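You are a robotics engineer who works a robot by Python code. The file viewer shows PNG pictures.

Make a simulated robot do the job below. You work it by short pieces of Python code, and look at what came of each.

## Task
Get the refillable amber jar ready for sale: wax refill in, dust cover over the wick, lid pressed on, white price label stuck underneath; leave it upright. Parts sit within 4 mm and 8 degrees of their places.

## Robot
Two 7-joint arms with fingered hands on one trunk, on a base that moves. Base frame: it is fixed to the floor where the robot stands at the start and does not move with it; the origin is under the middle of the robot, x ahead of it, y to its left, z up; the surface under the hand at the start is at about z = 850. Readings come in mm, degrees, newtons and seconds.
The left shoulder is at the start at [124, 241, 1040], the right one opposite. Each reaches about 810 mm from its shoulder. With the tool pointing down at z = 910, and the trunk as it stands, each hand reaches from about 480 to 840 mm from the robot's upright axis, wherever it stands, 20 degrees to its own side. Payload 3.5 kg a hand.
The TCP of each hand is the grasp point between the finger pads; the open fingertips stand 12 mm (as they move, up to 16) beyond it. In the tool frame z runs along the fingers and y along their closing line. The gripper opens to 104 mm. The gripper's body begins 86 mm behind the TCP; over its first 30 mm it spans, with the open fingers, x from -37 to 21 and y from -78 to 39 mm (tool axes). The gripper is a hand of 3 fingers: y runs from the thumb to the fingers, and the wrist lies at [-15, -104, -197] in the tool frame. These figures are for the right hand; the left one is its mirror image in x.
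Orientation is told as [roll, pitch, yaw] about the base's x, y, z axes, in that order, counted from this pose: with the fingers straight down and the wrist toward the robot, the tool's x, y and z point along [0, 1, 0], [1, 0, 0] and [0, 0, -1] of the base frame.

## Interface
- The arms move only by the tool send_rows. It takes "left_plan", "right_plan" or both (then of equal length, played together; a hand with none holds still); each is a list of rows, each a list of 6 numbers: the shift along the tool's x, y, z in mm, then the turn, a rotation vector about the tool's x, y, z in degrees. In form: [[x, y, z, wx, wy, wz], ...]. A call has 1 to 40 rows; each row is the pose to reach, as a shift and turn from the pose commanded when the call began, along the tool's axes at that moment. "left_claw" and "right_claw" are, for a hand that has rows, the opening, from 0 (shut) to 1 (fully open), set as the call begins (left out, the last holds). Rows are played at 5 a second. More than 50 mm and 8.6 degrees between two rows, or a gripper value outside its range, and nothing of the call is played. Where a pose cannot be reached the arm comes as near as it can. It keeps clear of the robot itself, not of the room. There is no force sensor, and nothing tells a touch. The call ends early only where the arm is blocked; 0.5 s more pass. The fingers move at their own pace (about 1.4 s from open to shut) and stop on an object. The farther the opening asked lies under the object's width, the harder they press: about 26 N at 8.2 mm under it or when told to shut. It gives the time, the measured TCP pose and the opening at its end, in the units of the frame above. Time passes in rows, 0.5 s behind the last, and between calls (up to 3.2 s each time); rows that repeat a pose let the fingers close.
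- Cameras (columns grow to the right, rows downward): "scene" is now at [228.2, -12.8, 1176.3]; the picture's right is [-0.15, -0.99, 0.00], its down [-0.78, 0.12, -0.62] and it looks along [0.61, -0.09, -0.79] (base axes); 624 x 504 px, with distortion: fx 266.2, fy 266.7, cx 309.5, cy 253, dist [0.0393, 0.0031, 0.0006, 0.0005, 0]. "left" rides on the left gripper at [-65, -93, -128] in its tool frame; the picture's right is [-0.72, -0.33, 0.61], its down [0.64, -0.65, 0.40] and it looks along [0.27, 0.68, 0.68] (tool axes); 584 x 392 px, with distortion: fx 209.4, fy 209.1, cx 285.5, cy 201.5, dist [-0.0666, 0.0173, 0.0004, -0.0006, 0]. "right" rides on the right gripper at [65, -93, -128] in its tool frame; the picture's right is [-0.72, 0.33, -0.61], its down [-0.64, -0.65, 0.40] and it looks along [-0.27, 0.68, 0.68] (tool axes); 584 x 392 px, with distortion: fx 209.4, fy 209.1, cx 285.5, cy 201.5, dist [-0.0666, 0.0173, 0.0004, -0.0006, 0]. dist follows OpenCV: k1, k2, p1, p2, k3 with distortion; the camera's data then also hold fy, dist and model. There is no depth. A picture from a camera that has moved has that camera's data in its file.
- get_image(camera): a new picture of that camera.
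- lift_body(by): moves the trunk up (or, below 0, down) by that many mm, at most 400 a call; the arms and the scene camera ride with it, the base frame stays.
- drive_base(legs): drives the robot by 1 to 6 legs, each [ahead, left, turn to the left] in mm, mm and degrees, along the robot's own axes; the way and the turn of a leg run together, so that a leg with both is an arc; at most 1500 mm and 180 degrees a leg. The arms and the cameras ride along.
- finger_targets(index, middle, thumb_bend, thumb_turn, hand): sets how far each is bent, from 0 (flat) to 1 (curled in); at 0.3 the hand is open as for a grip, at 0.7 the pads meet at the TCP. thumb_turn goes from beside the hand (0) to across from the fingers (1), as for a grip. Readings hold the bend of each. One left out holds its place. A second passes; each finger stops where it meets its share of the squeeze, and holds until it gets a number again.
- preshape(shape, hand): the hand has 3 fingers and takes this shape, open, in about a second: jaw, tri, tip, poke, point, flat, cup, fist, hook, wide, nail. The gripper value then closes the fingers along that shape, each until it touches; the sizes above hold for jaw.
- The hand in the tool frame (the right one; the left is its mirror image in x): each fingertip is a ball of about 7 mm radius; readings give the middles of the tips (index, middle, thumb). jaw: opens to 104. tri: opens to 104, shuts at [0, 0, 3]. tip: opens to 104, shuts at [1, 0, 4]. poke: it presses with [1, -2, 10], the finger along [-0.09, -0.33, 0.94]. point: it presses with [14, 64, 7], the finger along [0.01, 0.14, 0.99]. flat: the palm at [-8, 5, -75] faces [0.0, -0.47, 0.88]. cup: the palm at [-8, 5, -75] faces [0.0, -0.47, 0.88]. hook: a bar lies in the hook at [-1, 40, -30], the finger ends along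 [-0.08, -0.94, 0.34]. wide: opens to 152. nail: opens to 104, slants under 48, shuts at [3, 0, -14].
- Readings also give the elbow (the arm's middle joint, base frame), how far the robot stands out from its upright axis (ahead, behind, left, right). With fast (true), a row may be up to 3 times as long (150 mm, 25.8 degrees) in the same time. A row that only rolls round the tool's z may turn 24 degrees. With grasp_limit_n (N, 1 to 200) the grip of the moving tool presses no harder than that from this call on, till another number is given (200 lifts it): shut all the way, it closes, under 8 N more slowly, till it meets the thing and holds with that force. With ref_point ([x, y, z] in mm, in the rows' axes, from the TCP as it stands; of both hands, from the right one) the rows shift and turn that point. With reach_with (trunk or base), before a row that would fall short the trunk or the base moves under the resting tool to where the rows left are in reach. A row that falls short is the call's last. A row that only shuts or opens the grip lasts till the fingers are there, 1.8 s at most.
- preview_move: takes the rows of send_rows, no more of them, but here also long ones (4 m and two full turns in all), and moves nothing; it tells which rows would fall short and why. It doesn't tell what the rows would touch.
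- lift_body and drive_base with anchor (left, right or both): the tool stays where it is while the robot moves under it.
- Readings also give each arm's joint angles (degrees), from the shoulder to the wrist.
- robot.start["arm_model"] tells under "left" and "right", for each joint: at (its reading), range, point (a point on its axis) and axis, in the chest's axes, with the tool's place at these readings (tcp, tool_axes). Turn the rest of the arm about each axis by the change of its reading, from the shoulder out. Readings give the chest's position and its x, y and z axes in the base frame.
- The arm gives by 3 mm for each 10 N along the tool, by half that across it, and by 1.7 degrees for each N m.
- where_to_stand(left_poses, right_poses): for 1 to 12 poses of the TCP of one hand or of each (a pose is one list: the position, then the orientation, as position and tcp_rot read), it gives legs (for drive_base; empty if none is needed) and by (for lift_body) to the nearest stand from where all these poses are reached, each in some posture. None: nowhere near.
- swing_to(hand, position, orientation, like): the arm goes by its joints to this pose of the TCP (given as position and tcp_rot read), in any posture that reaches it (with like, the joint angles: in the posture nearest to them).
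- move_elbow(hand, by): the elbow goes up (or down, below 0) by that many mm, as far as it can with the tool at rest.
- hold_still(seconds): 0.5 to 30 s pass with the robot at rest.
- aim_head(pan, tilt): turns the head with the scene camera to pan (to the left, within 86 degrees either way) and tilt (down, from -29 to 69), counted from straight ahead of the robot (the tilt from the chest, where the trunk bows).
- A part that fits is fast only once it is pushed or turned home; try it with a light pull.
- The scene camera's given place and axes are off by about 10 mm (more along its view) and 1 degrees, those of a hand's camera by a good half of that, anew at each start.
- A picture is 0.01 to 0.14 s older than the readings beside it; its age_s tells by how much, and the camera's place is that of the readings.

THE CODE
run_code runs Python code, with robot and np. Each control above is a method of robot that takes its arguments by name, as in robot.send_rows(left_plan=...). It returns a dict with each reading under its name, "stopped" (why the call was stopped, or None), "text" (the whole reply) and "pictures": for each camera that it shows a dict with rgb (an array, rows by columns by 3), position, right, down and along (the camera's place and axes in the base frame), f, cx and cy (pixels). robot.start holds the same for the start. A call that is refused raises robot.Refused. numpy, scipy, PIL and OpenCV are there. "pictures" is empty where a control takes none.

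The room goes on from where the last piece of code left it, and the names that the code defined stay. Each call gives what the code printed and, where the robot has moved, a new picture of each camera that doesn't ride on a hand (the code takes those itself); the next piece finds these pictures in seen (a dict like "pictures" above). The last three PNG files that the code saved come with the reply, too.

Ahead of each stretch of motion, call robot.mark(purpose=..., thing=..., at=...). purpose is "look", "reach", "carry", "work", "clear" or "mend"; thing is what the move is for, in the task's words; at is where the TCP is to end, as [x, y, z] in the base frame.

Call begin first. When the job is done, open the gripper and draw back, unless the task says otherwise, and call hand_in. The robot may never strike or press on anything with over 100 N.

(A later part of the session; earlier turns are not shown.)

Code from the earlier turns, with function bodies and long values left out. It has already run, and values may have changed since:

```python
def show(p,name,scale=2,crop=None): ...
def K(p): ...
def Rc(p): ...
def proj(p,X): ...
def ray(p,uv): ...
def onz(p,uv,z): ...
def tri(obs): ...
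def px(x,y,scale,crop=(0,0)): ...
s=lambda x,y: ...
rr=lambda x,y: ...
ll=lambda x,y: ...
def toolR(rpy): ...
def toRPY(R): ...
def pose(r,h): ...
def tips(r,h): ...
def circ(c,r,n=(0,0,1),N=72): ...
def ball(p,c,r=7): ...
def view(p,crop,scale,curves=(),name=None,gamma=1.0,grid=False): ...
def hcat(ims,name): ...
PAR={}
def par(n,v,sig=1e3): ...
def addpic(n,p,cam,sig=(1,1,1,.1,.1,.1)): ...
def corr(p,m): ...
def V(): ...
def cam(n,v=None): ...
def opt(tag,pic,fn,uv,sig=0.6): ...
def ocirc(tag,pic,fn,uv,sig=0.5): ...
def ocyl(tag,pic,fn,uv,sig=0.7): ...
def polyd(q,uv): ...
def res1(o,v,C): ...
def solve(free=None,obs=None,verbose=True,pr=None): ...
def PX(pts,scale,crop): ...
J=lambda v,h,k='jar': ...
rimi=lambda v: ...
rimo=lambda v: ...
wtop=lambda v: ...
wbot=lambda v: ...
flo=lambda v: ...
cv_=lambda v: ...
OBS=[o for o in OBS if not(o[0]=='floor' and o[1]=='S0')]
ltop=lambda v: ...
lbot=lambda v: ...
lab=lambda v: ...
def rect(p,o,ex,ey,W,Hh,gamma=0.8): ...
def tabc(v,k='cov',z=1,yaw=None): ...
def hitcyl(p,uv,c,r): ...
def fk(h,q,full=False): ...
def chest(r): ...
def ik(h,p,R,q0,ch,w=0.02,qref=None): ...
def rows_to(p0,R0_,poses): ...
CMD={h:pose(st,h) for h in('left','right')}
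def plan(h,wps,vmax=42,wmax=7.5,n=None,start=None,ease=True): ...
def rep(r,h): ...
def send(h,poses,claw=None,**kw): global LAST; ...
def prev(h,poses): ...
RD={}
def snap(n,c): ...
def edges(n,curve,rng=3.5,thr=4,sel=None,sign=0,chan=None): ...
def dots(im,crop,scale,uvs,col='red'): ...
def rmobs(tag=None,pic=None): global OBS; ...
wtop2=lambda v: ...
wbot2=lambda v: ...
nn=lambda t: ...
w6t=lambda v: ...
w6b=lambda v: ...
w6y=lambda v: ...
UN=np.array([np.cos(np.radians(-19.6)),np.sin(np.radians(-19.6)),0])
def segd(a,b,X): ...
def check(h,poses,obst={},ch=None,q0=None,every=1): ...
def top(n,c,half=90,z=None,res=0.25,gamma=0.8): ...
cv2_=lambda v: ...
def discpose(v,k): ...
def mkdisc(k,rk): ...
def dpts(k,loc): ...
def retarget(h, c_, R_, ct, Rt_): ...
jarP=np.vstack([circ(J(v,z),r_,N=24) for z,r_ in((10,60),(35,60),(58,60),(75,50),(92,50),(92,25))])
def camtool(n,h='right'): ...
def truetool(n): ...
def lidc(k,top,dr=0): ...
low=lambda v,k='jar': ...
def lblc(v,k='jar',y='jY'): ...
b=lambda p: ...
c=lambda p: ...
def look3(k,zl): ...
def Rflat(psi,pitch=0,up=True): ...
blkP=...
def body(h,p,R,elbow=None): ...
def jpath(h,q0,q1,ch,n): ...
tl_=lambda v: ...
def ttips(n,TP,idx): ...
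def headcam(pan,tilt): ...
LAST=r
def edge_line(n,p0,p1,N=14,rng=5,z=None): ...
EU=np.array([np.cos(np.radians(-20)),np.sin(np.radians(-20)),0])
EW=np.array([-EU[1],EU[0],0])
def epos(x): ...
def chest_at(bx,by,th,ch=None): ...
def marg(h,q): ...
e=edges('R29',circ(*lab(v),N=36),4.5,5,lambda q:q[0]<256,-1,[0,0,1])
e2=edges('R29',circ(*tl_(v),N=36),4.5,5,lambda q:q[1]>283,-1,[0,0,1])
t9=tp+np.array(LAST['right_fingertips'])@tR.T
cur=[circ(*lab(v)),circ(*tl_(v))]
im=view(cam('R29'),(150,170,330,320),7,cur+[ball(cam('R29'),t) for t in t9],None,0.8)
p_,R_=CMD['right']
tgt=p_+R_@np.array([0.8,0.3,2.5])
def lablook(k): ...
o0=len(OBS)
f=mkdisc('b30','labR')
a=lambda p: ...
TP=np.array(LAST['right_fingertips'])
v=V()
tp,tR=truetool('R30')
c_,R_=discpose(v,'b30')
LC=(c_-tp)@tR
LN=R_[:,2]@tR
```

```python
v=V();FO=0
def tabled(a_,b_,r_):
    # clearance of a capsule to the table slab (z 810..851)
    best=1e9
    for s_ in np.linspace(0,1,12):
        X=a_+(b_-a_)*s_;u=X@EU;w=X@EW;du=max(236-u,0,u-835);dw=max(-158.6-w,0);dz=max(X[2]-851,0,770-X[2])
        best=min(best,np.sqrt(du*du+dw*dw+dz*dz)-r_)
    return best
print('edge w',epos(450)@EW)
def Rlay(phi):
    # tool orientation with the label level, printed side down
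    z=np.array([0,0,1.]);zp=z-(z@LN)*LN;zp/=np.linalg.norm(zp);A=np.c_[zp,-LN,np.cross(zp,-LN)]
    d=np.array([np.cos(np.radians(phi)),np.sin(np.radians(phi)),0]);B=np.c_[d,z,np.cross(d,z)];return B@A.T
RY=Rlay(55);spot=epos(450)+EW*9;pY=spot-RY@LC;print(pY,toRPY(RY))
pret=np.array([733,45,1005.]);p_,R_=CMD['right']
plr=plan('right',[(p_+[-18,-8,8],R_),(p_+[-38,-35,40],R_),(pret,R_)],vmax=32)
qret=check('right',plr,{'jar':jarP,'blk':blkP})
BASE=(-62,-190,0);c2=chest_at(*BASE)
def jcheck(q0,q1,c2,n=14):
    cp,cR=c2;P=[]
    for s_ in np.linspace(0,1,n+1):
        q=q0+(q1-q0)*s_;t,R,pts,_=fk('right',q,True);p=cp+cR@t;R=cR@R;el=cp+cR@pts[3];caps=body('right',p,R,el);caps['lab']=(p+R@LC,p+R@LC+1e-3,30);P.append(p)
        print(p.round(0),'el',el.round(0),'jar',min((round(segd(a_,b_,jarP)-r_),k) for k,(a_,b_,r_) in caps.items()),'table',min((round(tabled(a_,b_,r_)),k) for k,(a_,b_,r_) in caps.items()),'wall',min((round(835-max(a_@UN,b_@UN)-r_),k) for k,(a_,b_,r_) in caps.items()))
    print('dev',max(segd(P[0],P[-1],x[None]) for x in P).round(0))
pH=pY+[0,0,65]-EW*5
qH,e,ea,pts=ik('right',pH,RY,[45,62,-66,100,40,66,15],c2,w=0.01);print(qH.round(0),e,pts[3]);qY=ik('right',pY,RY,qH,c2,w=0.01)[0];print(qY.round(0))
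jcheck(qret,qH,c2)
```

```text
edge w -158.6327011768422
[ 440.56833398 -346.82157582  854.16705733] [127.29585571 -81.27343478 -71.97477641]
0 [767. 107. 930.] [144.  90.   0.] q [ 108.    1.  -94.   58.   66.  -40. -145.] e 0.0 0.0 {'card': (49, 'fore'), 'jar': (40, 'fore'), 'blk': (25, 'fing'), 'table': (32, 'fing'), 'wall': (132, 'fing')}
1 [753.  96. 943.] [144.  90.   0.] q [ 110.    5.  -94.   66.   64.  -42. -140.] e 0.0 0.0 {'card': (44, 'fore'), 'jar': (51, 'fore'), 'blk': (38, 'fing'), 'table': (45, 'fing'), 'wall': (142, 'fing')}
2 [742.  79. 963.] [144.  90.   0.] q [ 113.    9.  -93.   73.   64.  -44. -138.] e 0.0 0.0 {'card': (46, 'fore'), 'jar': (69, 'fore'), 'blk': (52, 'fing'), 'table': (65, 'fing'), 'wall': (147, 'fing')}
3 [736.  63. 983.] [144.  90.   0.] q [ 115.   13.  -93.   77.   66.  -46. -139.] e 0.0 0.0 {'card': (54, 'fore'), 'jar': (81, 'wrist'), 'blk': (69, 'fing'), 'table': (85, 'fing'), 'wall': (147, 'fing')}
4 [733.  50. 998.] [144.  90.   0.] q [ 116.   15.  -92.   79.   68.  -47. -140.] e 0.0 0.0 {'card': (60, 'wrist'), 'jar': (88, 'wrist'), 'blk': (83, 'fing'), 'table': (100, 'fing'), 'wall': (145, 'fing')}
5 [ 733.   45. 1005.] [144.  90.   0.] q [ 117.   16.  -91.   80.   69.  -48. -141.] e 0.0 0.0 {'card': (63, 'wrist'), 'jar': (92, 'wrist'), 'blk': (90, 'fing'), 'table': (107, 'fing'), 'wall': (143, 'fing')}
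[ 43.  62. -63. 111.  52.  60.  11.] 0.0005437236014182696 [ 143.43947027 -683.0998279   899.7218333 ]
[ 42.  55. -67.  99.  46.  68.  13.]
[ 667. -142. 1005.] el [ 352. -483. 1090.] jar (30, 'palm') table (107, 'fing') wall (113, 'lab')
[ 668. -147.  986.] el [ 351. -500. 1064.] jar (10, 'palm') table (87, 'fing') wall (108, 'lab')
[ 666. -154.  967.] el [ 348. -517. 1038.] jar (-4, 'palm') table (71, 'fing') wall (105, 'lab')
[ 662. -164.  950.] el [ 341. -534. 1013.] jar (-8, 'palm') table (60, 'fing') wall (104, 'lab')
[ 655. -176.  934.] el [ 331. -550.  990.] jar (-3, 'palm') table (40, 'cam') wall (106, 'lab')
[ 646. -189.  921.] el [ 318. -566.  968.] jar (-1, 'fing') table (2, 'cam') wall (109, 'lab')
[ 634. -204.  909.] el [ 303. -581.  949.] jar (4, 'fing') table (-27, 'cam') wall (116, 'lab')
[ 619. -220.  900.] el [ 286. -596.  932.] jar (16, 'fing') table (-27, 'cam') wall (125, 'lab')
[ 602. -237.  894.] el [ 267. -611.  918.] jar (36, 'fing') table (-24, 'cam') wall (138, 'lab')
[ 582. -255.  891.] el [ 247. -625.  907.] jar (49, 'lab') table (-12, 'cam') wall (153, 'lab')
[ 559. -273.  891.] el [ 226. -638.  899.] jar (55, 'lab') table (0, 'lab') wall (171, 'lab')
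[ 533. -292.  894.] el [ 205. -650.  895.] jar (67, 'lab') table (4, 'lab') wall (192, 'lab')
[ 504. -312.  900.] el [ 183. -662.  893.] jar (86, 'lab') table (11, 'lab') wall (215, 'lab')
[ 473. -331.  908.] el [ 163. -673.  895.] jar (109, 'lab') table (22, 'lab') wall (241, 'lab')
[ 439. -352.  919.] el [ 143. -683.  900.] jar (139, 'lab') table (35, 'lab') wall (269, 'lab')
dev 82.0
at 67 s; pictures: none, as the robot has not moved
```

```python
pret=np.array([735,35,1045.])
plr=plan('right',[(p_+[-18,-8,8],R_),(p_+[-38,-38,50],R_),(pret,R_)],vmax=34)
qret=check('right',plr,{'jar':jarP,'blk':blkP})
pH=pY+[15,-5,150]
qH,e,ea,pts=ik('right',pH,RY,[48,70,-66,112,55,58,15],c2,w=0.01);print(qH.round(0),e,pts[3])
jcheck(qret,qH,c2)
q=qH
for z in(120,90,60,30,0):
    p=pY+np.array([15,-5,150])*z/150;q,e,ea,pts=ik('right',p,RY,q,c2);caps=body('right',p,RY,pts[3])
    print(p.round(0),q.round(0),pts[3].round(0),sorted((round(tabled(*c_)),k) for k,c_ in caps.items())[:3])
```

```text
0 [766. 107. 931.] [144.  90.   0.] q [ 109.    1.  -94.   59.   66.  -40. -145.] e 0.0 0.0 {'card': (48, 'fore'), 'jar': (40, 'fore'), 'blk': (25, 'fing'), 'table': (33, 'fing'), 'wall': (133, 'fing')}
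1 [752.  95. 945.] [144.  90.   0.] q [ 110.    5.  -94.   67.   64.  -42. -140.] e 0.0 0.0 {'card': (43, 'fore'), 'jar': (52, 'fore'), 'blk': (38, 'fing'), 'table': (47, 'fing'), 'wall': (142, 'fing')}
2 [742.  79. 969.] [144.  90.   0.] q [ 113.    9.  -93.   73.   65.  -45. -139.] e 0.0 0.0 {'card': (45, 'fore'), 'jar': (74, 'fore'), 'blk': (54, 'fing'), 'table': (71, 'fing'), 'wall': (146, 'fing')}
3 [738.  63. 993.] [144.  90.   0.] q [ 115.   12.  -92.   76.   68.  -47. -140.] e 0.0 0.0 {'card': (52, 'fore'), 'jar': (90, 'wrist'), 'blk': (74, 'fing'), 'table': (95, 'fing'), 'wall': (144, 'fing')}
4 [ 736.   49. 1018.] [144.  90.   0.] q [ 118.   15.  -90.   77.   71.  -49. -143.] e 0.0 0.0 {'card': (57, 'wrist'), 'jar': (104, 'palm'), 'blk': (97, 'fing'), 'table': (120, 'fing'), 'wall': (142, 'fing')}
5 [ 735.   39. 1037.] [144.  90.   0.] q [ 119.   16.  -89.   78.   73.  -50. -145.] e 0.0 0.0 {'card': (62, 'wrist'), 'jar': (109, 'palm'), 'blk': (115, 'fing'), 'table': (139, 'fing'), 'wall': (139, 'fing')}
6 [ 735.   35. 1045.] [144.  90.   0.] q [ 120.   16.  -89.   78.   74.  -51. -146.] e 0.0 0.0 {'card': (66, 'wrist'), 'jar': (112, 'palm'), 'blk': (123, 'fing'), 'table': (147, 'fing'), 'wall': (138, 'fing')}
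[ 53.  67. -61. 120.  63.  51.   9.] 0.0005247877370737129 [ 152.93922493 -696.77759616  936.10214262]
[ 669. -152. 1045.] el [ 348. -486. 1108.] jar (70, 'palm') table (147, 'fing') wall (107, 'lab')
[ 671. -159. 1029.] el [ 348. -505. 1084.] jar (52, 'palm') table (130, 'fing') wall (101, 'lab')
[ 670. -168. 1014.] el [ 345. -523. 1061.] jar (40, 'palm') table (118, 'fing') wall (97, 'lab')
[ 666. -179. 1001.] el [ 339. -541. 1038.] jar (33, 'palm') table (109, 'palm') wall (95, 'lab')
[ 661. -192.  989.] el [ 330. -559. 1016.] jar (31, 'fing') table (95, 'cam') wall (95, 'lab')
[ 652. -206.  978.] el [ 319. -576.  997.] jar (32, 'fing') table (60, 'cam') wall (98, 'lab')
[ 641. -221.  970.] el [ 305. -593.  979.] jar (39, 'fing') table (32, 'cam') wall (104, 'lab')
[ 627. -236.  965.] el [ 289. -609.  963.] jar (52, 'fing') table (11, 'cam') wall (112, 'lab')
[ 611. -252.  962.] el [ 271. -624.  950.] jar (70, 'fing') table (0, 'cam') wall (124, 'lab')
[ 591. -268.  962.] el [ 252. -638.  940.] jar (76, 'lab') table (1, 'cam') wall (139, 'lab')
[ 569. -285.  965.] el [ 232. -652.  933.] jar (80, 'lab') table (12, 'cam') wall (156, 'lab')
[ 545. -301.  972.] el [ 212. -665.  929.] jar (90, 'lab') table (28, 'cam') wall (177, 'lab')
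[ 517. -318.  980.] el [ 192. -676.  929.] jar (104, 'lab') table (49, 'cam') wall (200, 'lab')
[ 488. -335.  991.] el [ 172. -687.  931.] jar (125, 'lab') table (74, 'cam') wall (226, 'lab')
[ 456. -352. 1004.] el [ 153. -697.  936.] jar (153, 'lab') table (102, 'cam') wall (254, 'lab')
dev 75.0
[ 453. -351.  974.] [ 51.  66. -63. 117.  60.  54.  10.] [ 153. -692.  925.] [(94, 'cam'), (99, 'thumb'), (109, 'wrist')]
[ 450. -350.  944.] [ 49.  63. -65. 113.  56.  58.  10.] [ 153. -687.  913.] [(72, 'thumb'), (82, 'fing'), (93, 'cam')]
[ 447. -349.  914.] [ 47.  61. -67. 109.  53.  61.  10.] [ 154. -680.  900.] [(46, 'thumb'), (53, 'fing'), (81, 'palm')]
[ 444. -348.  884.] [ 46.  59. -69. 104.  50.  65.  11.] [ 154. -672.  887.] [(19, 'thumb'), (24, 'fing'), (69, 'palm')]
[ 441. -347.  854.] [ 44.  56. -70.  99.  48.  69.  12.] [ 156. -662.  873.] [(0, 'fing'), (1, 'thumb'), (65, 'palm')]
at 67 s; pictures: none, as the robot has not moved
```

```python
def jmin(q0,q1,c2,n=20):
    cp,cR=c2;m={'jar':[],'table':[],'wall':[]};P=[]
    for s_ in np.linspace(0,1,n+1):
        q=q0+(q1-q0)*s_;t,R,pts,_=fk('right',q,True);p=cp+cR@t;R=cR@R;el=cp+cR@pts[3];caps=body('right',p,R,el);caps['lab']=(p+R@LC,p+R@LC+1e-3,30);P.append(p)
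        for k,(a_,b_,r_) in caps.items():
            m['jar'].append((round(segd(a_,b_,jarP)-r_),k));m['table'].append((round(tabled(a_,b_,r_)),k));m['wall'].append((round(835-max(a_@UN,b_@UN)-r_),k))
    P=np.array(P);return {k:min(x) for k,x in m.items()},'sink',(min(P[0,2],P[-1,2])-P[:,2].min()).round(0),'dev',max(segd(P[0],P[-1],x[None]) for x in P).round(0)
for pr_ in([735,35,1045],[730,20,1080]):
    qr=ik('right',pr_,R_,qret,chest(LAST))[0]
    for pH_ in([460,-360,1050],[470,-375,1070],[480,-400,1040],[480,-380,1100]):
        q,e,ea,pts=ik('right',pH_,RY,qH,c2,w=0.01);print(pr_,pH_,q.round(0),round(e,1),jmin(qr,q,c2))
```

```text
[735, 35, 1045] [460, -360, 1050] [ 57.  70. -57. 123.  69.  46.  11.] 0.0 ({'jar': (43, 'fing'), 'table': (29, 'cam'), 'wall': (95, 'lab')}, 'sink', np.float64(54.0), 'dev', np.float64(67.0))
[735, 35, 1045] [470, -375, 1070] [ 60.  72. -55. 121.  69.  44.  15.] 0.0 ({'jar': (52, 'palm'), 'table': (46, 'cam'), 'wall': (87, 'lab')}, 'sink', np.float64(41.0), 'dev', np.float64(68.0))
[735, 35, 1045] [480, -400, 1040] [ 58.  72. -58. 115.  62.  51.  22.] 0.0 ({'jar': (54, 'palm'), 'table': (34, 'cam'), 'wall': (68, 'lab')}, 'sink', np.float64(51.0), 'dev', np.float64(83.0))
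[735, 35, 1045] [480, -380, 1100] [ 64.  72. -53. 120.  71.  40.  18.] 0.0 ({'jar': (58, 'palm'), 'table': (67, 'cam'), 'wall': (84, 'lab')}, 'sink', np.float64(24.0), 'dev', np.float64(63.0))
[730, 20, 1080] [460, -360, 1050] [ 57.  70. -57. 123.  69.  46.  11.] 0.0 ({'jar': (72, 'fing'), 'table': (43, 'cam'), 'wall': (88, 'lab')}, 'sink', np.float64(43.0), 'dev', np.float64(75.0))
[730, 20, 1080] [470, -375, 1070] [ 60.  72. -55. 121.  69.  44.  15.] 0.0 ({'jar': (83, 'fing'), 'table': (60, 'cam'), 'wall': (80, 'lab')}, 'sink', np.float64(48.0), 'dev', np.float64(75.0))
[730, 20, 1080] [480, -400, 1040] [ 58.  72. -58. 115.  62.  51.  22.] 0.0 ({'jar': (85, 'palm'), 'table': (49, 'cam'), 'wall': (60, 'lab')}, 'sink', np.float64(35.0), 'dev', np.float64(91.0))
[730, 20, 1080] [480, -380, 1100] [ 64.  72. -53. 120.  71.  40.  18.] 0.0 ({'jar': (90, 'fing'), 'table': (82, 'cam'), 'wall': (77, 'lab')}, 'sink', np.float64(38.0), 'dev', np.float64(70.0))
at 67 s; pictures: none, as the robot has not moved
```

```python
robot.mark(purpose="carry",thing="white price label",at=[float(x) for x in pY.round(0)])
r=send('right',plr)
snap('R31','right');v=V();tp,tR=truetool('R31')
labc=lambda tp,tR:circ(tp+tR@LC,29.6,tR@LN)
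e=edges('R31',labc(tp,tR)[::2],3,5,lambda q:q[0]<256,-1,[0,0,1]);d=polyd(proj(cam('R31'),labc(tp,tR)),e);print(len(e),d.round(1))
im1=view(cam('R31'),(190,190,320,300),5,[labc(tp,tR)],None,0.8)
if len(e)>8:
    r=robot.drive_base(legs=[[-65,-188,0]]);LAST=r;print(r['text'])
    for h in('left','right'): CMD[h]=pose(r,h)
snap('R32','right');snap('S32','scene');snap('L32','left');tp,tR=truetool('R32')
hcat([im1,view(cam('R32'),(190,190,320,300),5,[labc(tp,tR)],None,0.8)],'a.png')
cur=[circ(*low(v)),circ(J(v,92.5),50),np.array([epos(x) for x in np.linspace(250,720,20)]),v['card_br'][None],v['card_tr'][None],v['cardfoot'][None]]
view(cam('S32'),(0,0,624,504),2.2,cur,'b.png')
view(cam('L32'),(0,0,584,392),2.4,cur,'c.png')
```

```text
t 69.1 stopped None chest [106.0, -0.3, 1044.0] [3.5, -2.0, -0.1]
right pos [ 734.5   35.5 1045.2] rpy [-58.8, 89.8, 157.3] err [-0.5  0.5  0.2] [0.1 0.2 0.1] w 0.0 tips [[5.2, -0.3, 3.6], [-11.4, 4.3, 3.4], [-0.8, -9.4, 2.7]] bend [0.71, 0.71, 0.69, 1.0] q [120.8, 16.6, -89.5, 78.1, 74.9, -50.5, -145.2] elbow [412.1, -299.2, 1112.6]
17 [-2.8 -2.7 -2.8 -2.6 -2.5 -2.3 -1.9 -1.4 -1.  -0.7 -0.6 -0.7 -0.8 -1.
 -1.2 -1.3 -1.5]
time_s: 71.0
left_position: [420.3, -6.4, 1188.3]
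left_tcp_rot: [0.0, -0.1, 0.0]
left_grip_width: 104.0
left_shape: jaw
left_bend: [0.3, 0.3, 0.3, 0.97]
left_fingertips: [[-6.1, 58.5, 2.8], [11.1, 58.7, 3.7], [1.0, -58.7, 2.2]]
left_joint angles: [141.6, 36.1, -63.2, 95.4, 90.5, -115.4, 59.0]
left_elbow: [260.4, 211.9, 1196.4]
right_position: [668.3, -153.1, 1044.9]
right_tcp_rot: [-75.7, 89.8, 140.3]
right_grip_width: 0.0
right_shape: wide
right_bend: [0.7, 0.71, 0.69, 1.0]
right_fingertips: [[6.1, 0.5, 2.7], [-11.4, 4.3, 3.4], [-0.2, -9.5, 3.1]]
right_joint angles: [120.8, 16.5, -89.5, 77.9, 74.9, -50.4, -145.3]
right_elbow: [347.9, -485.1, 1111.1]
trunk travel left (down, up): [-138.0, 616.0]
robot x, y, heading: [-63.3, -187.8, 0.2]
stands out: [752.0, 240.0, 472.0, 362.0]
chest position: [41.0, -188.4, 1044.3]
chest axes: [[0.9564, 0.0007, -0.2919], [-0.0006, 1.0, 0.0002], [0.2919, 0.0, 0.9564]]
head pan, tilt: [-14.0, 42.0]
at 71 s; pictures: scene, a.png, b.png, c.png
```

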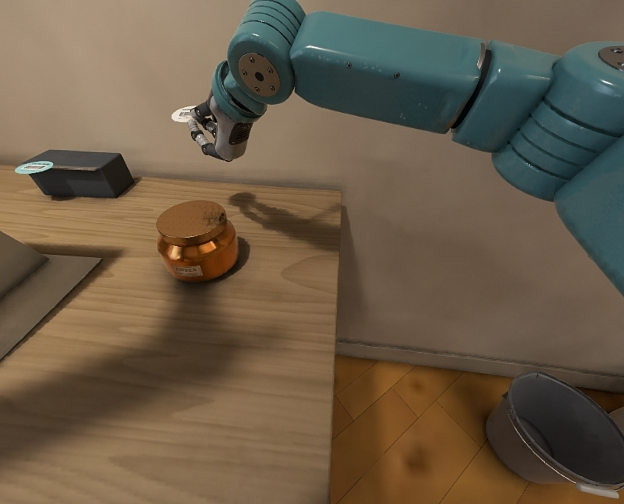

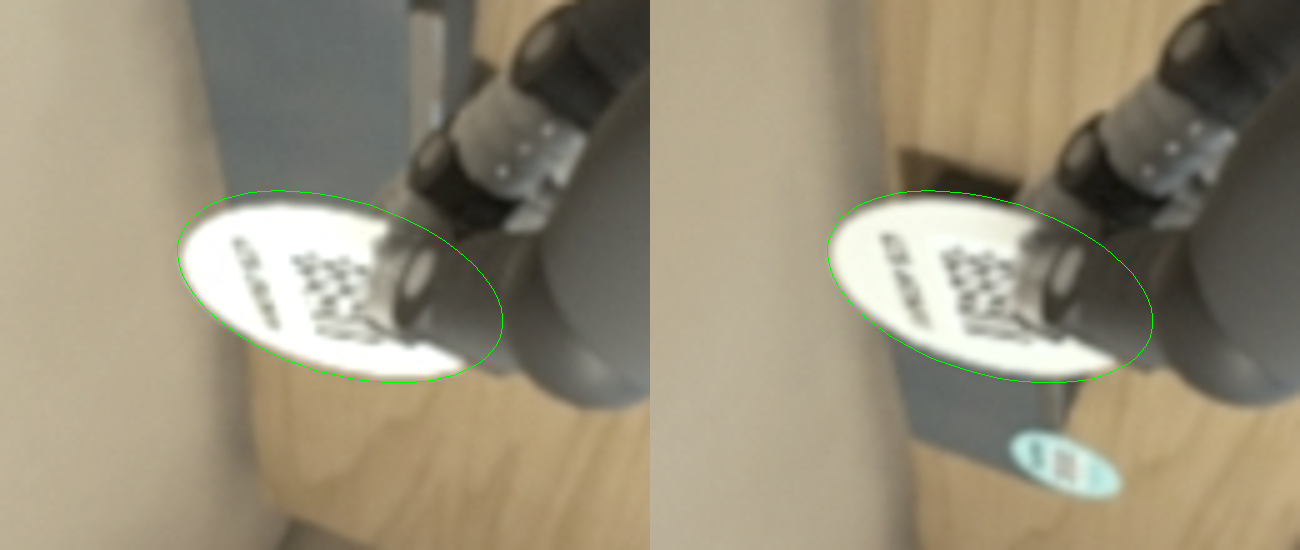

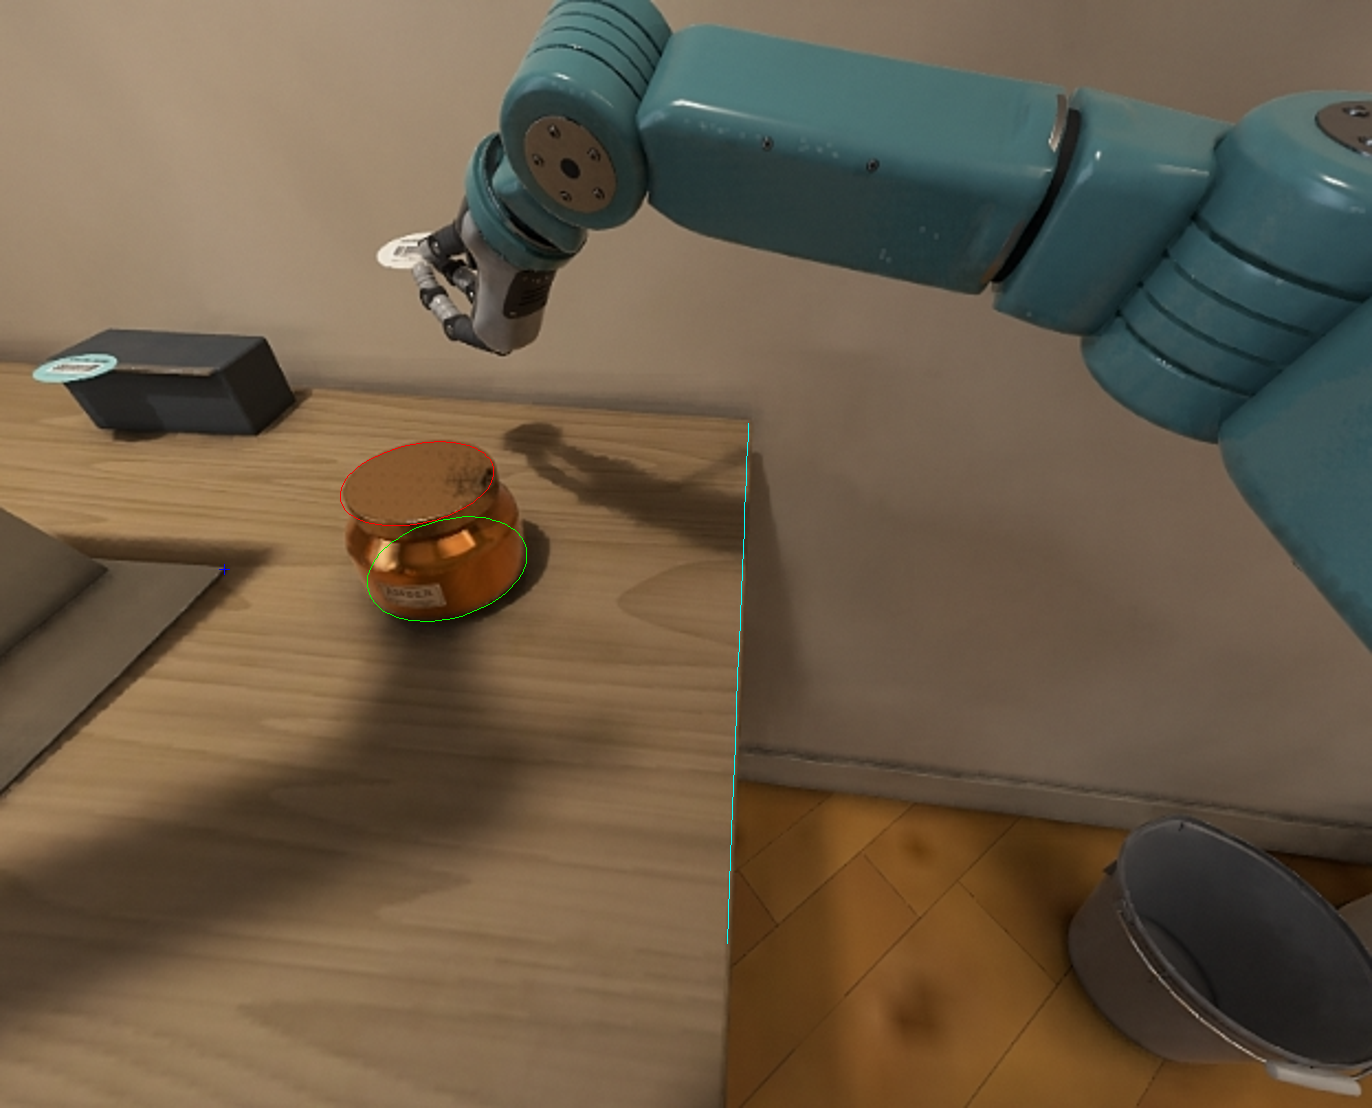

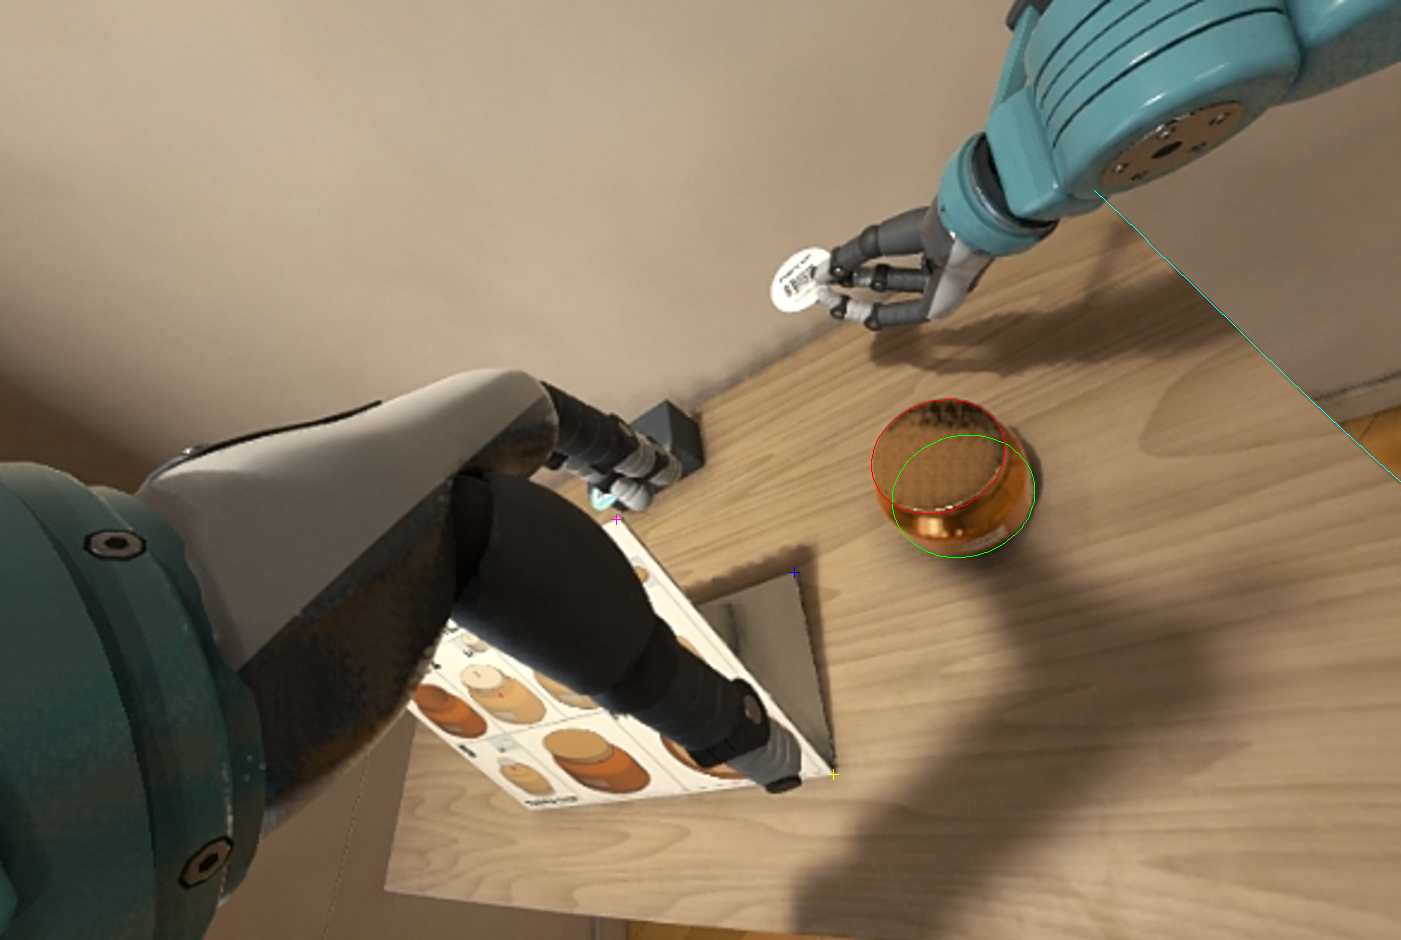

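```python
def fitlab(k,pics,rng=3,sel={},sign=-1,show_=True,chan=[0,0,1],free_e=True):
    global LC,LN
    tp,tR=truetool('R'+k);n=tR@LN;n=n if n[2]>0 else -n
    par('b'+k,np.r_[tp+tR@LC,np.degrees(-np.arcsin(n[1])),np.degrees(np.arctan2(n[0],n[2])),0]);PAR['b'+k][2]=np.array([6,6,6,15,15,.01]);f=mkdisc('b'+k,'labR')
    Es={}
    for it in range(2):
        obs=[]
        for pic in pics:
            e=edges(pic,circ(*f(V()),N=48),rng if it==0 else 1.6,6,sel.get(pic),sign,chan);Es[pic]=e
            if len(e): obs.append(('b'+k,pic,'c',f,e,.4))
        solve(free=['b'+k]+(['e_'+p for p in pics if p[0]!='R'] if free_e else []),obs=obs,verbose=it==1)
    v=V();c_,R_=discpose(v,'b'+k);LC=(c_-tp)@tR;n=R_[:,2]@tR;LN=n if n[1]<0 else -n;print('centre',c_.round(1),'in tool',LC.round(1),LN.round(3))
    for t in np.array(RD['R'+k]['right_fingertips']):
        d=t-LC;h=d@LN;print('  tip h',h.round(1),'r',np.linalg.norm(d-h*LN).round(1))
    ims=[]
    for pic in pics:
        u=proj(cam(pic),circ(*f(v)));m=u.mean(0);hw=int(np.ptp(u,axis=0).max()*.8)+6;cr=(int(m[0])-hw,int(m[1])-hw,int(m[0])+hw,int(m[1])+hw);sc=560/(2*hw)
        ims.append(dots(view(cam(pic),cr,sc,[circ(*f(v))],None,0.8),cr[:2],sc,Es[pic],'blue'))
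    hcat(ims,'a.png')
fitlab('32',['R32','S32','L32'],sel={'R32':lambda q:q[0]<262 or (q[1]>260 and q[0]<280),'S32':lambda q:q[0]<188,'L32':lambda q:q[0]<339})
```

```text
e_S32 [-0.66 -0.52 -0.65  0.08 -0.09 -0.  ] +- [0.9 0.8 1.  0.1 0.1 0.1]
e_L32 [-2.17 -1.29 -0.47  0.12 -0.12 -0.08] +- [1.1 0.9 1.  0.1 0.1 0.1]
b32 [ 693.75 -138.58 1050.46   -5.23   -7.7    -0.  ] +- [0.9 0.9 0.6 0.3 0.3 0. ]
big res: []
centre [ 693.8 -138.6 1050.5] in tool [ 0.9 -4.3 27.1] [-0.156 -0.986 -0.055]
  tip h -4.2 r 25.0
  tip h -5.3 r 27.5
  tip h 6.6 r 23.6
at 71 s; pictures: a.png
```

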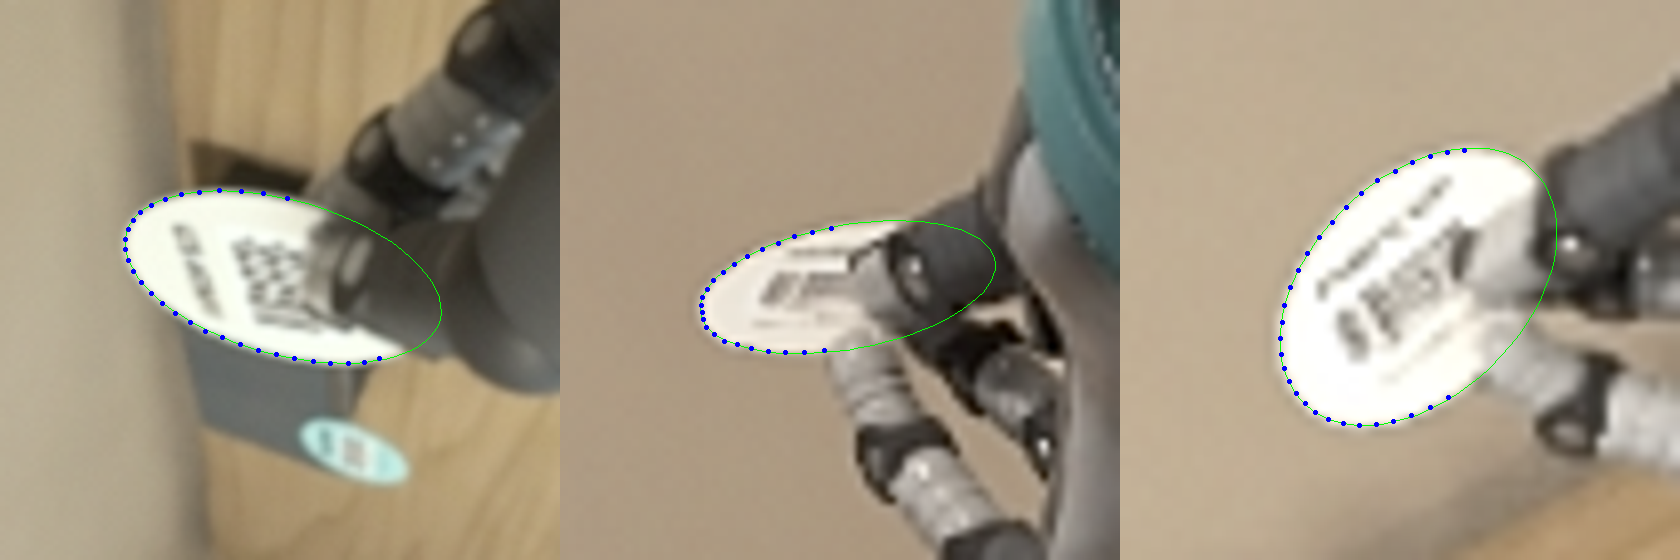

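```python
RY=Rlay(57);c2=chest(LAST);qr=np.array(LAST['right_joint angles'])
pH=np.array([478,-352,1105.]);qH,e,ea,pts=ik('right',pH,RY,[64,72,-53,120,71,40,18],c2,w=0.01);res=jmin(qr,qH,c2);print(qH.round(0),e,res,toRPY(RY))
assert res[0]['table'][0]>45 and res[0]['jar'][0]>40
r=robot.swing_to(hand='right',position=[float(x) for x in pH],orientation=[float(x) for x in toRPY(RY)],like=[float(x) for x in qH.round(1)]);LAST=r
CMD['right']=(pH,RY);print(r['time_s'],r['stopped'],r['chest position']);rep(r,'right')
snap('R33','right');snap('S33','scene');snap('L33','left');v=V();tp,tR=truetool('R33')
edgeC=np.array([epos(x) for x in np.linspace(170,720,30)])
view(cam('R33'),(0,0,584,392),2.5,[labc(tp,tR),edgeC[3:]],'a.png',0.8)
view(cam('S33'),(200,0,624,400),3,[labc(tp,tR),edgeC[3:]],'b.png',0.8)
```

```text
[ 66.  69. -52. 123.  76.  34.  14.] 0.0004556067833592146 ({'jar': (55, 'fing'), 'table': (72, 'cam'), 'wall': (97, 'lab')}, 'sink', np.float64(23.0), 'dev', np.float64(50.0)) [109.41986911 -80.46530638 -52.17129447]
Traceback (most recent call last):
  File "code62", line 5, in <module>
    r=robot.swing_to(hand='right',position=[float(x) for x in pH],orientation=[float(x) for x in toRPY(RY)],like=[float(x) for x in qH.round(1)]);LAST=r
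Refused: it found no way there; nothing moved
at 71 s; pictures: scene
```

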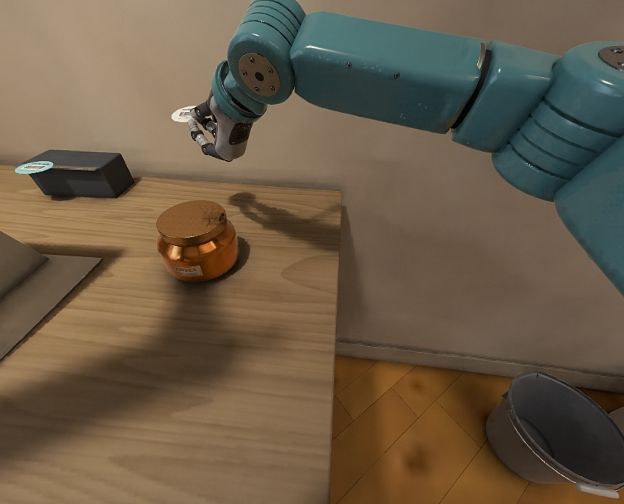

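```python
jp=jpath('right',qr,qH,c2,10)
plf=plan('right',jp[1:],vmax=40,wmax=8);print(len(plf))
r_=robot.preview_move(right_plan=rows_to(*CMD['right'],plf));print(r_['text']);print([k for k in r_.keys()])
pY=spot-RY@LC
r_=robot.preview_move(right_plan=rows_to(*CMD['right'],plf+plan('right',[(pY,RY)],start=plf[-1])));print(r_['text'])
print(robot.where_to_stand(right_poses=[[float(x) for x in np.r_[pY,toRPY(RY)]],[float(x) for x in np.r_[pH,toRPY(RY)]]])['text'])
```

```text
27
right hand would fall short: row 25 (row 25: joint 3, 7 at its end (1 is at the shoulder); short by 2.0 mm and 17.0 degrees; another posture of the arm reaches the last pose; with reach_with the robot looks for a place from which the rows are in reach)
right fingertips at the last pose, as now bent (base frame): [[476.0, -345.0, 1107.0], [490.0, -355.0, 1108.0], [480.0, -347.0, 1097.0]]
['stopped', 'text', 'right hand would fall short', 'right fingertips at the last pose, as now bent (base frame)', 'pictures']
right hand would fall short: row 25 (row 25: joint 3, 7 at its end (1 is at the shoulder); short by 2.0 mm and 17.0 degrees; another posture of the arm reaches the last pose; with reach_with the robot looks for a place from which the rows are in reach)
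right fingertips at the last pose, as now bent (base frame): [[438.0, -341.0, 856.0], [452.0, -351.0, 856.0], [442.0, -343.0, 845.0]]
legs: []
by: 0.0
at 71 s; pictures: scene
```

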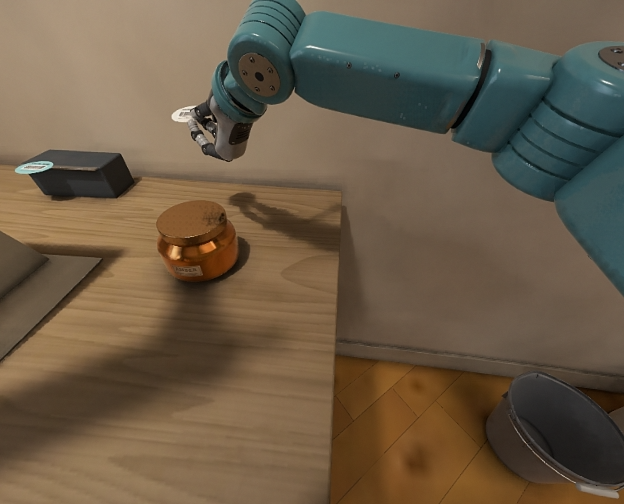

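```python
def flip_path(phi,xs=450,zh=985):
    RY=Rlay(phi);spot=epos(xs)+EW*9;pY=spot-RY@LC;pH=pY+EW*12+[0,0,zh-pY[2]]
    qP=ik('right',pH,RY,[58,66,-62,112,50,52,25],c2,w=0.01)[0];qN=qP.copy();qN[4]-=180;qN[5]*=-1;qN[6]-=180
    jp=jpath('right',qr,qN,c2,10);p0=CMD['right'][0];w=[]
    for i,(p,R) in enumerate(jp):
        s_=i/10;pp=p0+(pH-p0)*s_+np.array([25,-60,25])*np.sin(np.pi*s_);w.append((pp,R if i<10 else RY))
    return plan('right',w[1:],vmax=40,wmax=8),pY,RY,qN
for phi in(64,70,78):
    plf,pY,RY,qN=flip_path(phi);print(phi,len(plf),qN.round(0))
    full=plf+plan('right',[(pY,RY)],start=plf[-1])
    print('  ',robot.preview_move(right_plan=rows_to(*CMD['right'],full[-40:] if len(full)>40 else full))['text'].split('\n')[0])
plf,pY,RY,qN=flip_path(70)
q=qr
for p,R in plf[::2]+[plf[-1],(pY,RY)]:
    q,e,ea,pts=ik('right',p,R,q,c2);caps=body('right',p,R,pts[3]);caps['lab']=(p+R@LC,p+R@LC+1e-3,30)
    print(p.round(0),q.round(0),round(e,1),'jar',min((round(segd(a_,b_,jarP)-r_),k) for k,(a_,b_,r_) in caps.items()),'table',min((round(tabled(a_,b_,r_)),k) for k,(a_,b_,r_) in caps.items()),'wall',min((round(835-max(a_@UN,b_@UN)-r_),k) for k,(a_,b_,r_) in caps.items()))
```

```text
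64 24 [  55.   66.  -63.  116. -126.  -51. -157.]
   every row is in reach
70 24 [  59.   65.  -65.  111. -132.  -53. -146.]
   every row is in reach
78 24 [  65.   62.  -69.  104. -140.  -58. -133.]
   every row is in reach
[ 665. -162. 1045.] [ 121.   19.  -91.   83.   70.  -51. -141.] 0.0 jar (70, 'palm') table (146, 'fing') wall (108, 'lab')
[ 652. -196. 1047.] [ 121.   24.  -94.   96.   49.  -56. -131.] 0.0 jar (75, 'palm') table (142, 'palm') wall (109, 'lab')
[ 637. -231. 1048.] [ 120.   29.  -98.  107.   30.  -64. -125.] 0.0 jar (91, 'palm') table (133, 'palm') wall (113, 'lab')
[ 621. -261. 1047.] [ 119.   32. -103.  114.   13.  -72. -124.] 0.0 jar (110, 'palm') table (124, 'palm') wall (119, 'lab')
[ 604. -286. 1045.] [ 118.   34. -110.  118.   -4.  -81. -125.] 0.0 jar (126, 'wrist') table (95, 'fore') wall (129, 'lab')
[ 585. -305. 1040.] [ 117.   36. -118.  120.  -19.  -88. -129.] 0.0 jar (138, 'lab') table (57, 'fore') wall (143, 'lab')
[ 565. -320. 1034.] [ 117.   37. -126.  119.  -34.  -94. -133.] 0.0 jar (139, 'lab') table (32, 'fore') wall (159, 'lab')
[ 543. -329. 1026.] [ 117.   38. -134.  118.  -48.  -98. -139.] 0.0 jar (137, 'lab') table (31, 'fore') wall (179, 'lab')
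[ 520. -335. 1017.] [ 119.   39. -142.  115.  -61. -101. -145.] 0.0 jar (135, 'lab') table (45, 'wrist') wall (200, 'lab')
[ 497. -338. 1007.] [ 120.   42. -147.  113.  -74. -100. -153.] 0.0 jar (133, 'lab') table (64, 'wrist') wall (220, 'palm')
[ 473. -339.  996.] [ 120.   48. -147.  112.  -90.  -93. -159.] 0.0 jar (133, 'lab') table (86, 'wrist') wall (236, 'palm')
[ 453. -339.  987.] [ 122.   53. -147.  111. -102.  -85. -163.] 0.0 jar (136, 'lab') table (104, 'lab') wall (243, 'wrist')
[ 449. -339.  985.] [ 123.   54. -147.  111. -104.  -84. -163.] 0.0 jar (137, 'lab') table (101, 'lab') wall (243, 'wrist')
[ 445. -350.  854.] [  99.   44. -145.   91. -107. -100. -165.] 0.0 jar (134, 'lab') table (-30, 'lab') wall (243, 'wrist')
at 71 s; pictures: scene
```

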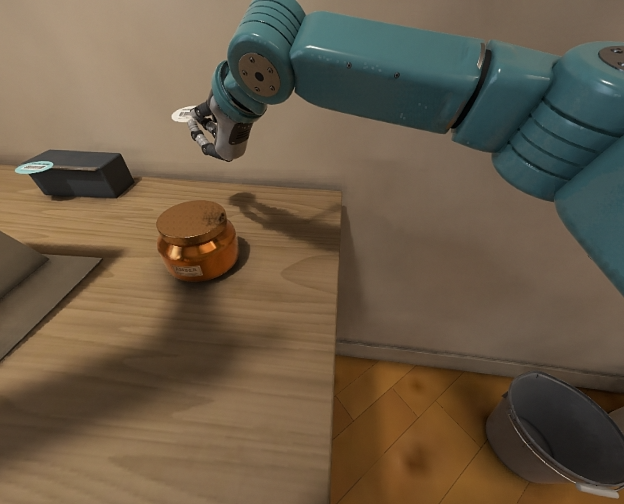

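```python
def flip_path(phi,xs=450,zh=975):
    RY=Rlay(phi);spot=epos(xs)+EW*9;pY=spot-RY@LC;pH=pY+EW*12+[0,0,zh-pY[2]]
    qP=ik('right',pH,RY,[58,66,-62,112,50,52,25],c2,w=0.01)[0];qN=qP.copy();qN[4]-=180;qN[5]*=-1;qN[6]-=180
    jp=jpath('right',qr,qN,c2,10);p0=CMD['right'][0];w=[]
    for i,(p,R) in enumerate(jp):
        s_=i/10;pp=p0+(pH-p0)*s_+np.array([25,-60,0])*np.sin(np.pi*s_)+np.array([0,0,65])*np.sin(np.pi*s_**1.3);w.append((pp,R if i<10 else RY))
    return plan('right',w[1:],vmax=40,wmax=8),pY,RY,qN
plf,pY,RY,qN=flip_path(72)
q=qr;mn=[]
for p,R in plf:
    q,e,ea,pts=ik('right',p,R,q,c2);caps=body('right',p,R,pts[3]);mn.append(min(round(tabled(*c_)) for c_ in caps.values()))
print(mn);txt=robot.preview_move(right_plan=rows_to(*CMD['right'],plf+plan('right',[(pY,RY)],start=plf[-1])))['text'];print(txt)
assert 'every row is in reach' in txt and min(mn)>50
r=send('right',plf)
snap('R33','right');snap('S33','scene');snap('L33','left');v=V();tp,tR=truetool('R33')
edgeC=np.array([epos(x) for x in np.linspace(170,720,30)])
view(cam('R33'),(0,0,584,392),2.5,[labc(tp,tR),edgeC[8:]],'a.png',0.8)
view(cam('S33'),(280,140,480,340),5,[labc(tp,tR),edgeC[3:]],'b.png',0.8)
view(cam('L33'),(424,20,584,220),5,[labc(tp,tR),edgeC[3:]],'c.png',0.8)
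```

```text
[146, 145, 145, 143, 142, 141, 141, 137, 119, 101, 85, 69, 57, 48, 45, 48, 56, 63, 70, 78, 87, 97, 100, 98]
every row is in reach
right fingertips at the last pose, as now bent (base frame): [[443.0, -345.0, 856.0], [459.0, -351.0, 856.0], [447.0, -346.0, 845.0]]
Traceback (most recent call last):
  File "code65", line 14, in <module>
    assert 'every row is in reach' in txt and min(mn)>50
           ^^^^^^^^^^^^^^^^^^^^^^^^^^^^^^^^^^^^^^^^^^^^^
AssertionError
at 71 s; pictures: scene
```

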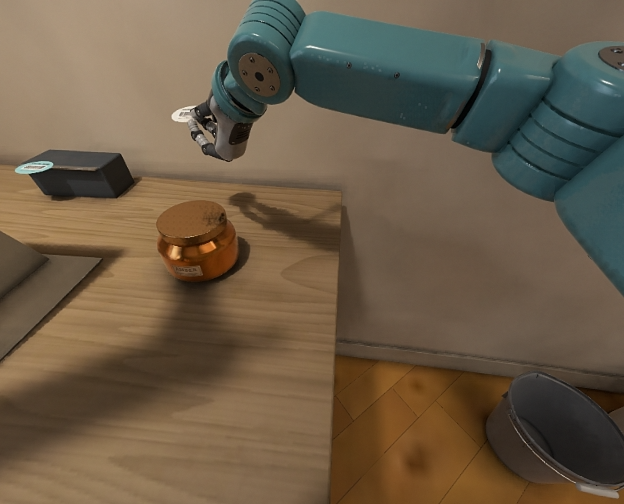

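```python
r=send('right',plf)
snap('R33','right');snap('S33','scene');snap('L33','left');v=V();tp,tR=truetool('R33')
edgeC=np.array([epos(x) for x in np.linspace(170,720,30)])
view(cam('R33'),(0,0,584,392),2.5,[labc(tp,tR),edgeC[8:]],'a.png',0.8)
view(cam('S33'),(280,140,480,340),5,[labc(tp,tR),edgeC[3:]],'b.png',0.8)
view(cam('L33'),(424,20,584,220),5,[labc(tp,tR),edgeC[3:]],'c.png',0.8)
```

```text
t 76.2 stopped None chest [40.9, -188.6, 1044.4] [-63.5, -188.3, 0.2]
right pos [ 452.1 -338.9  974.8] rpy [108.8, -80.6, -36.4] err [ 1.9  0.4 -0.2] [-0.2 -0.   0.2] w 0.0 tips [[5.3, 0.9, 2.9], [-10.4, 4.7, 4.7], [0.0, -6.9, 1.6]] bend [0.7, 0.71, 0.69, 1.0] q [102.7, 61.7, -120.6, 107.8, -115.8, -72.5, -155.5] elbow [223.4, -682.8, 1012.1]
at 76 s; pictures: scene, a.png, b.png, c.png
```

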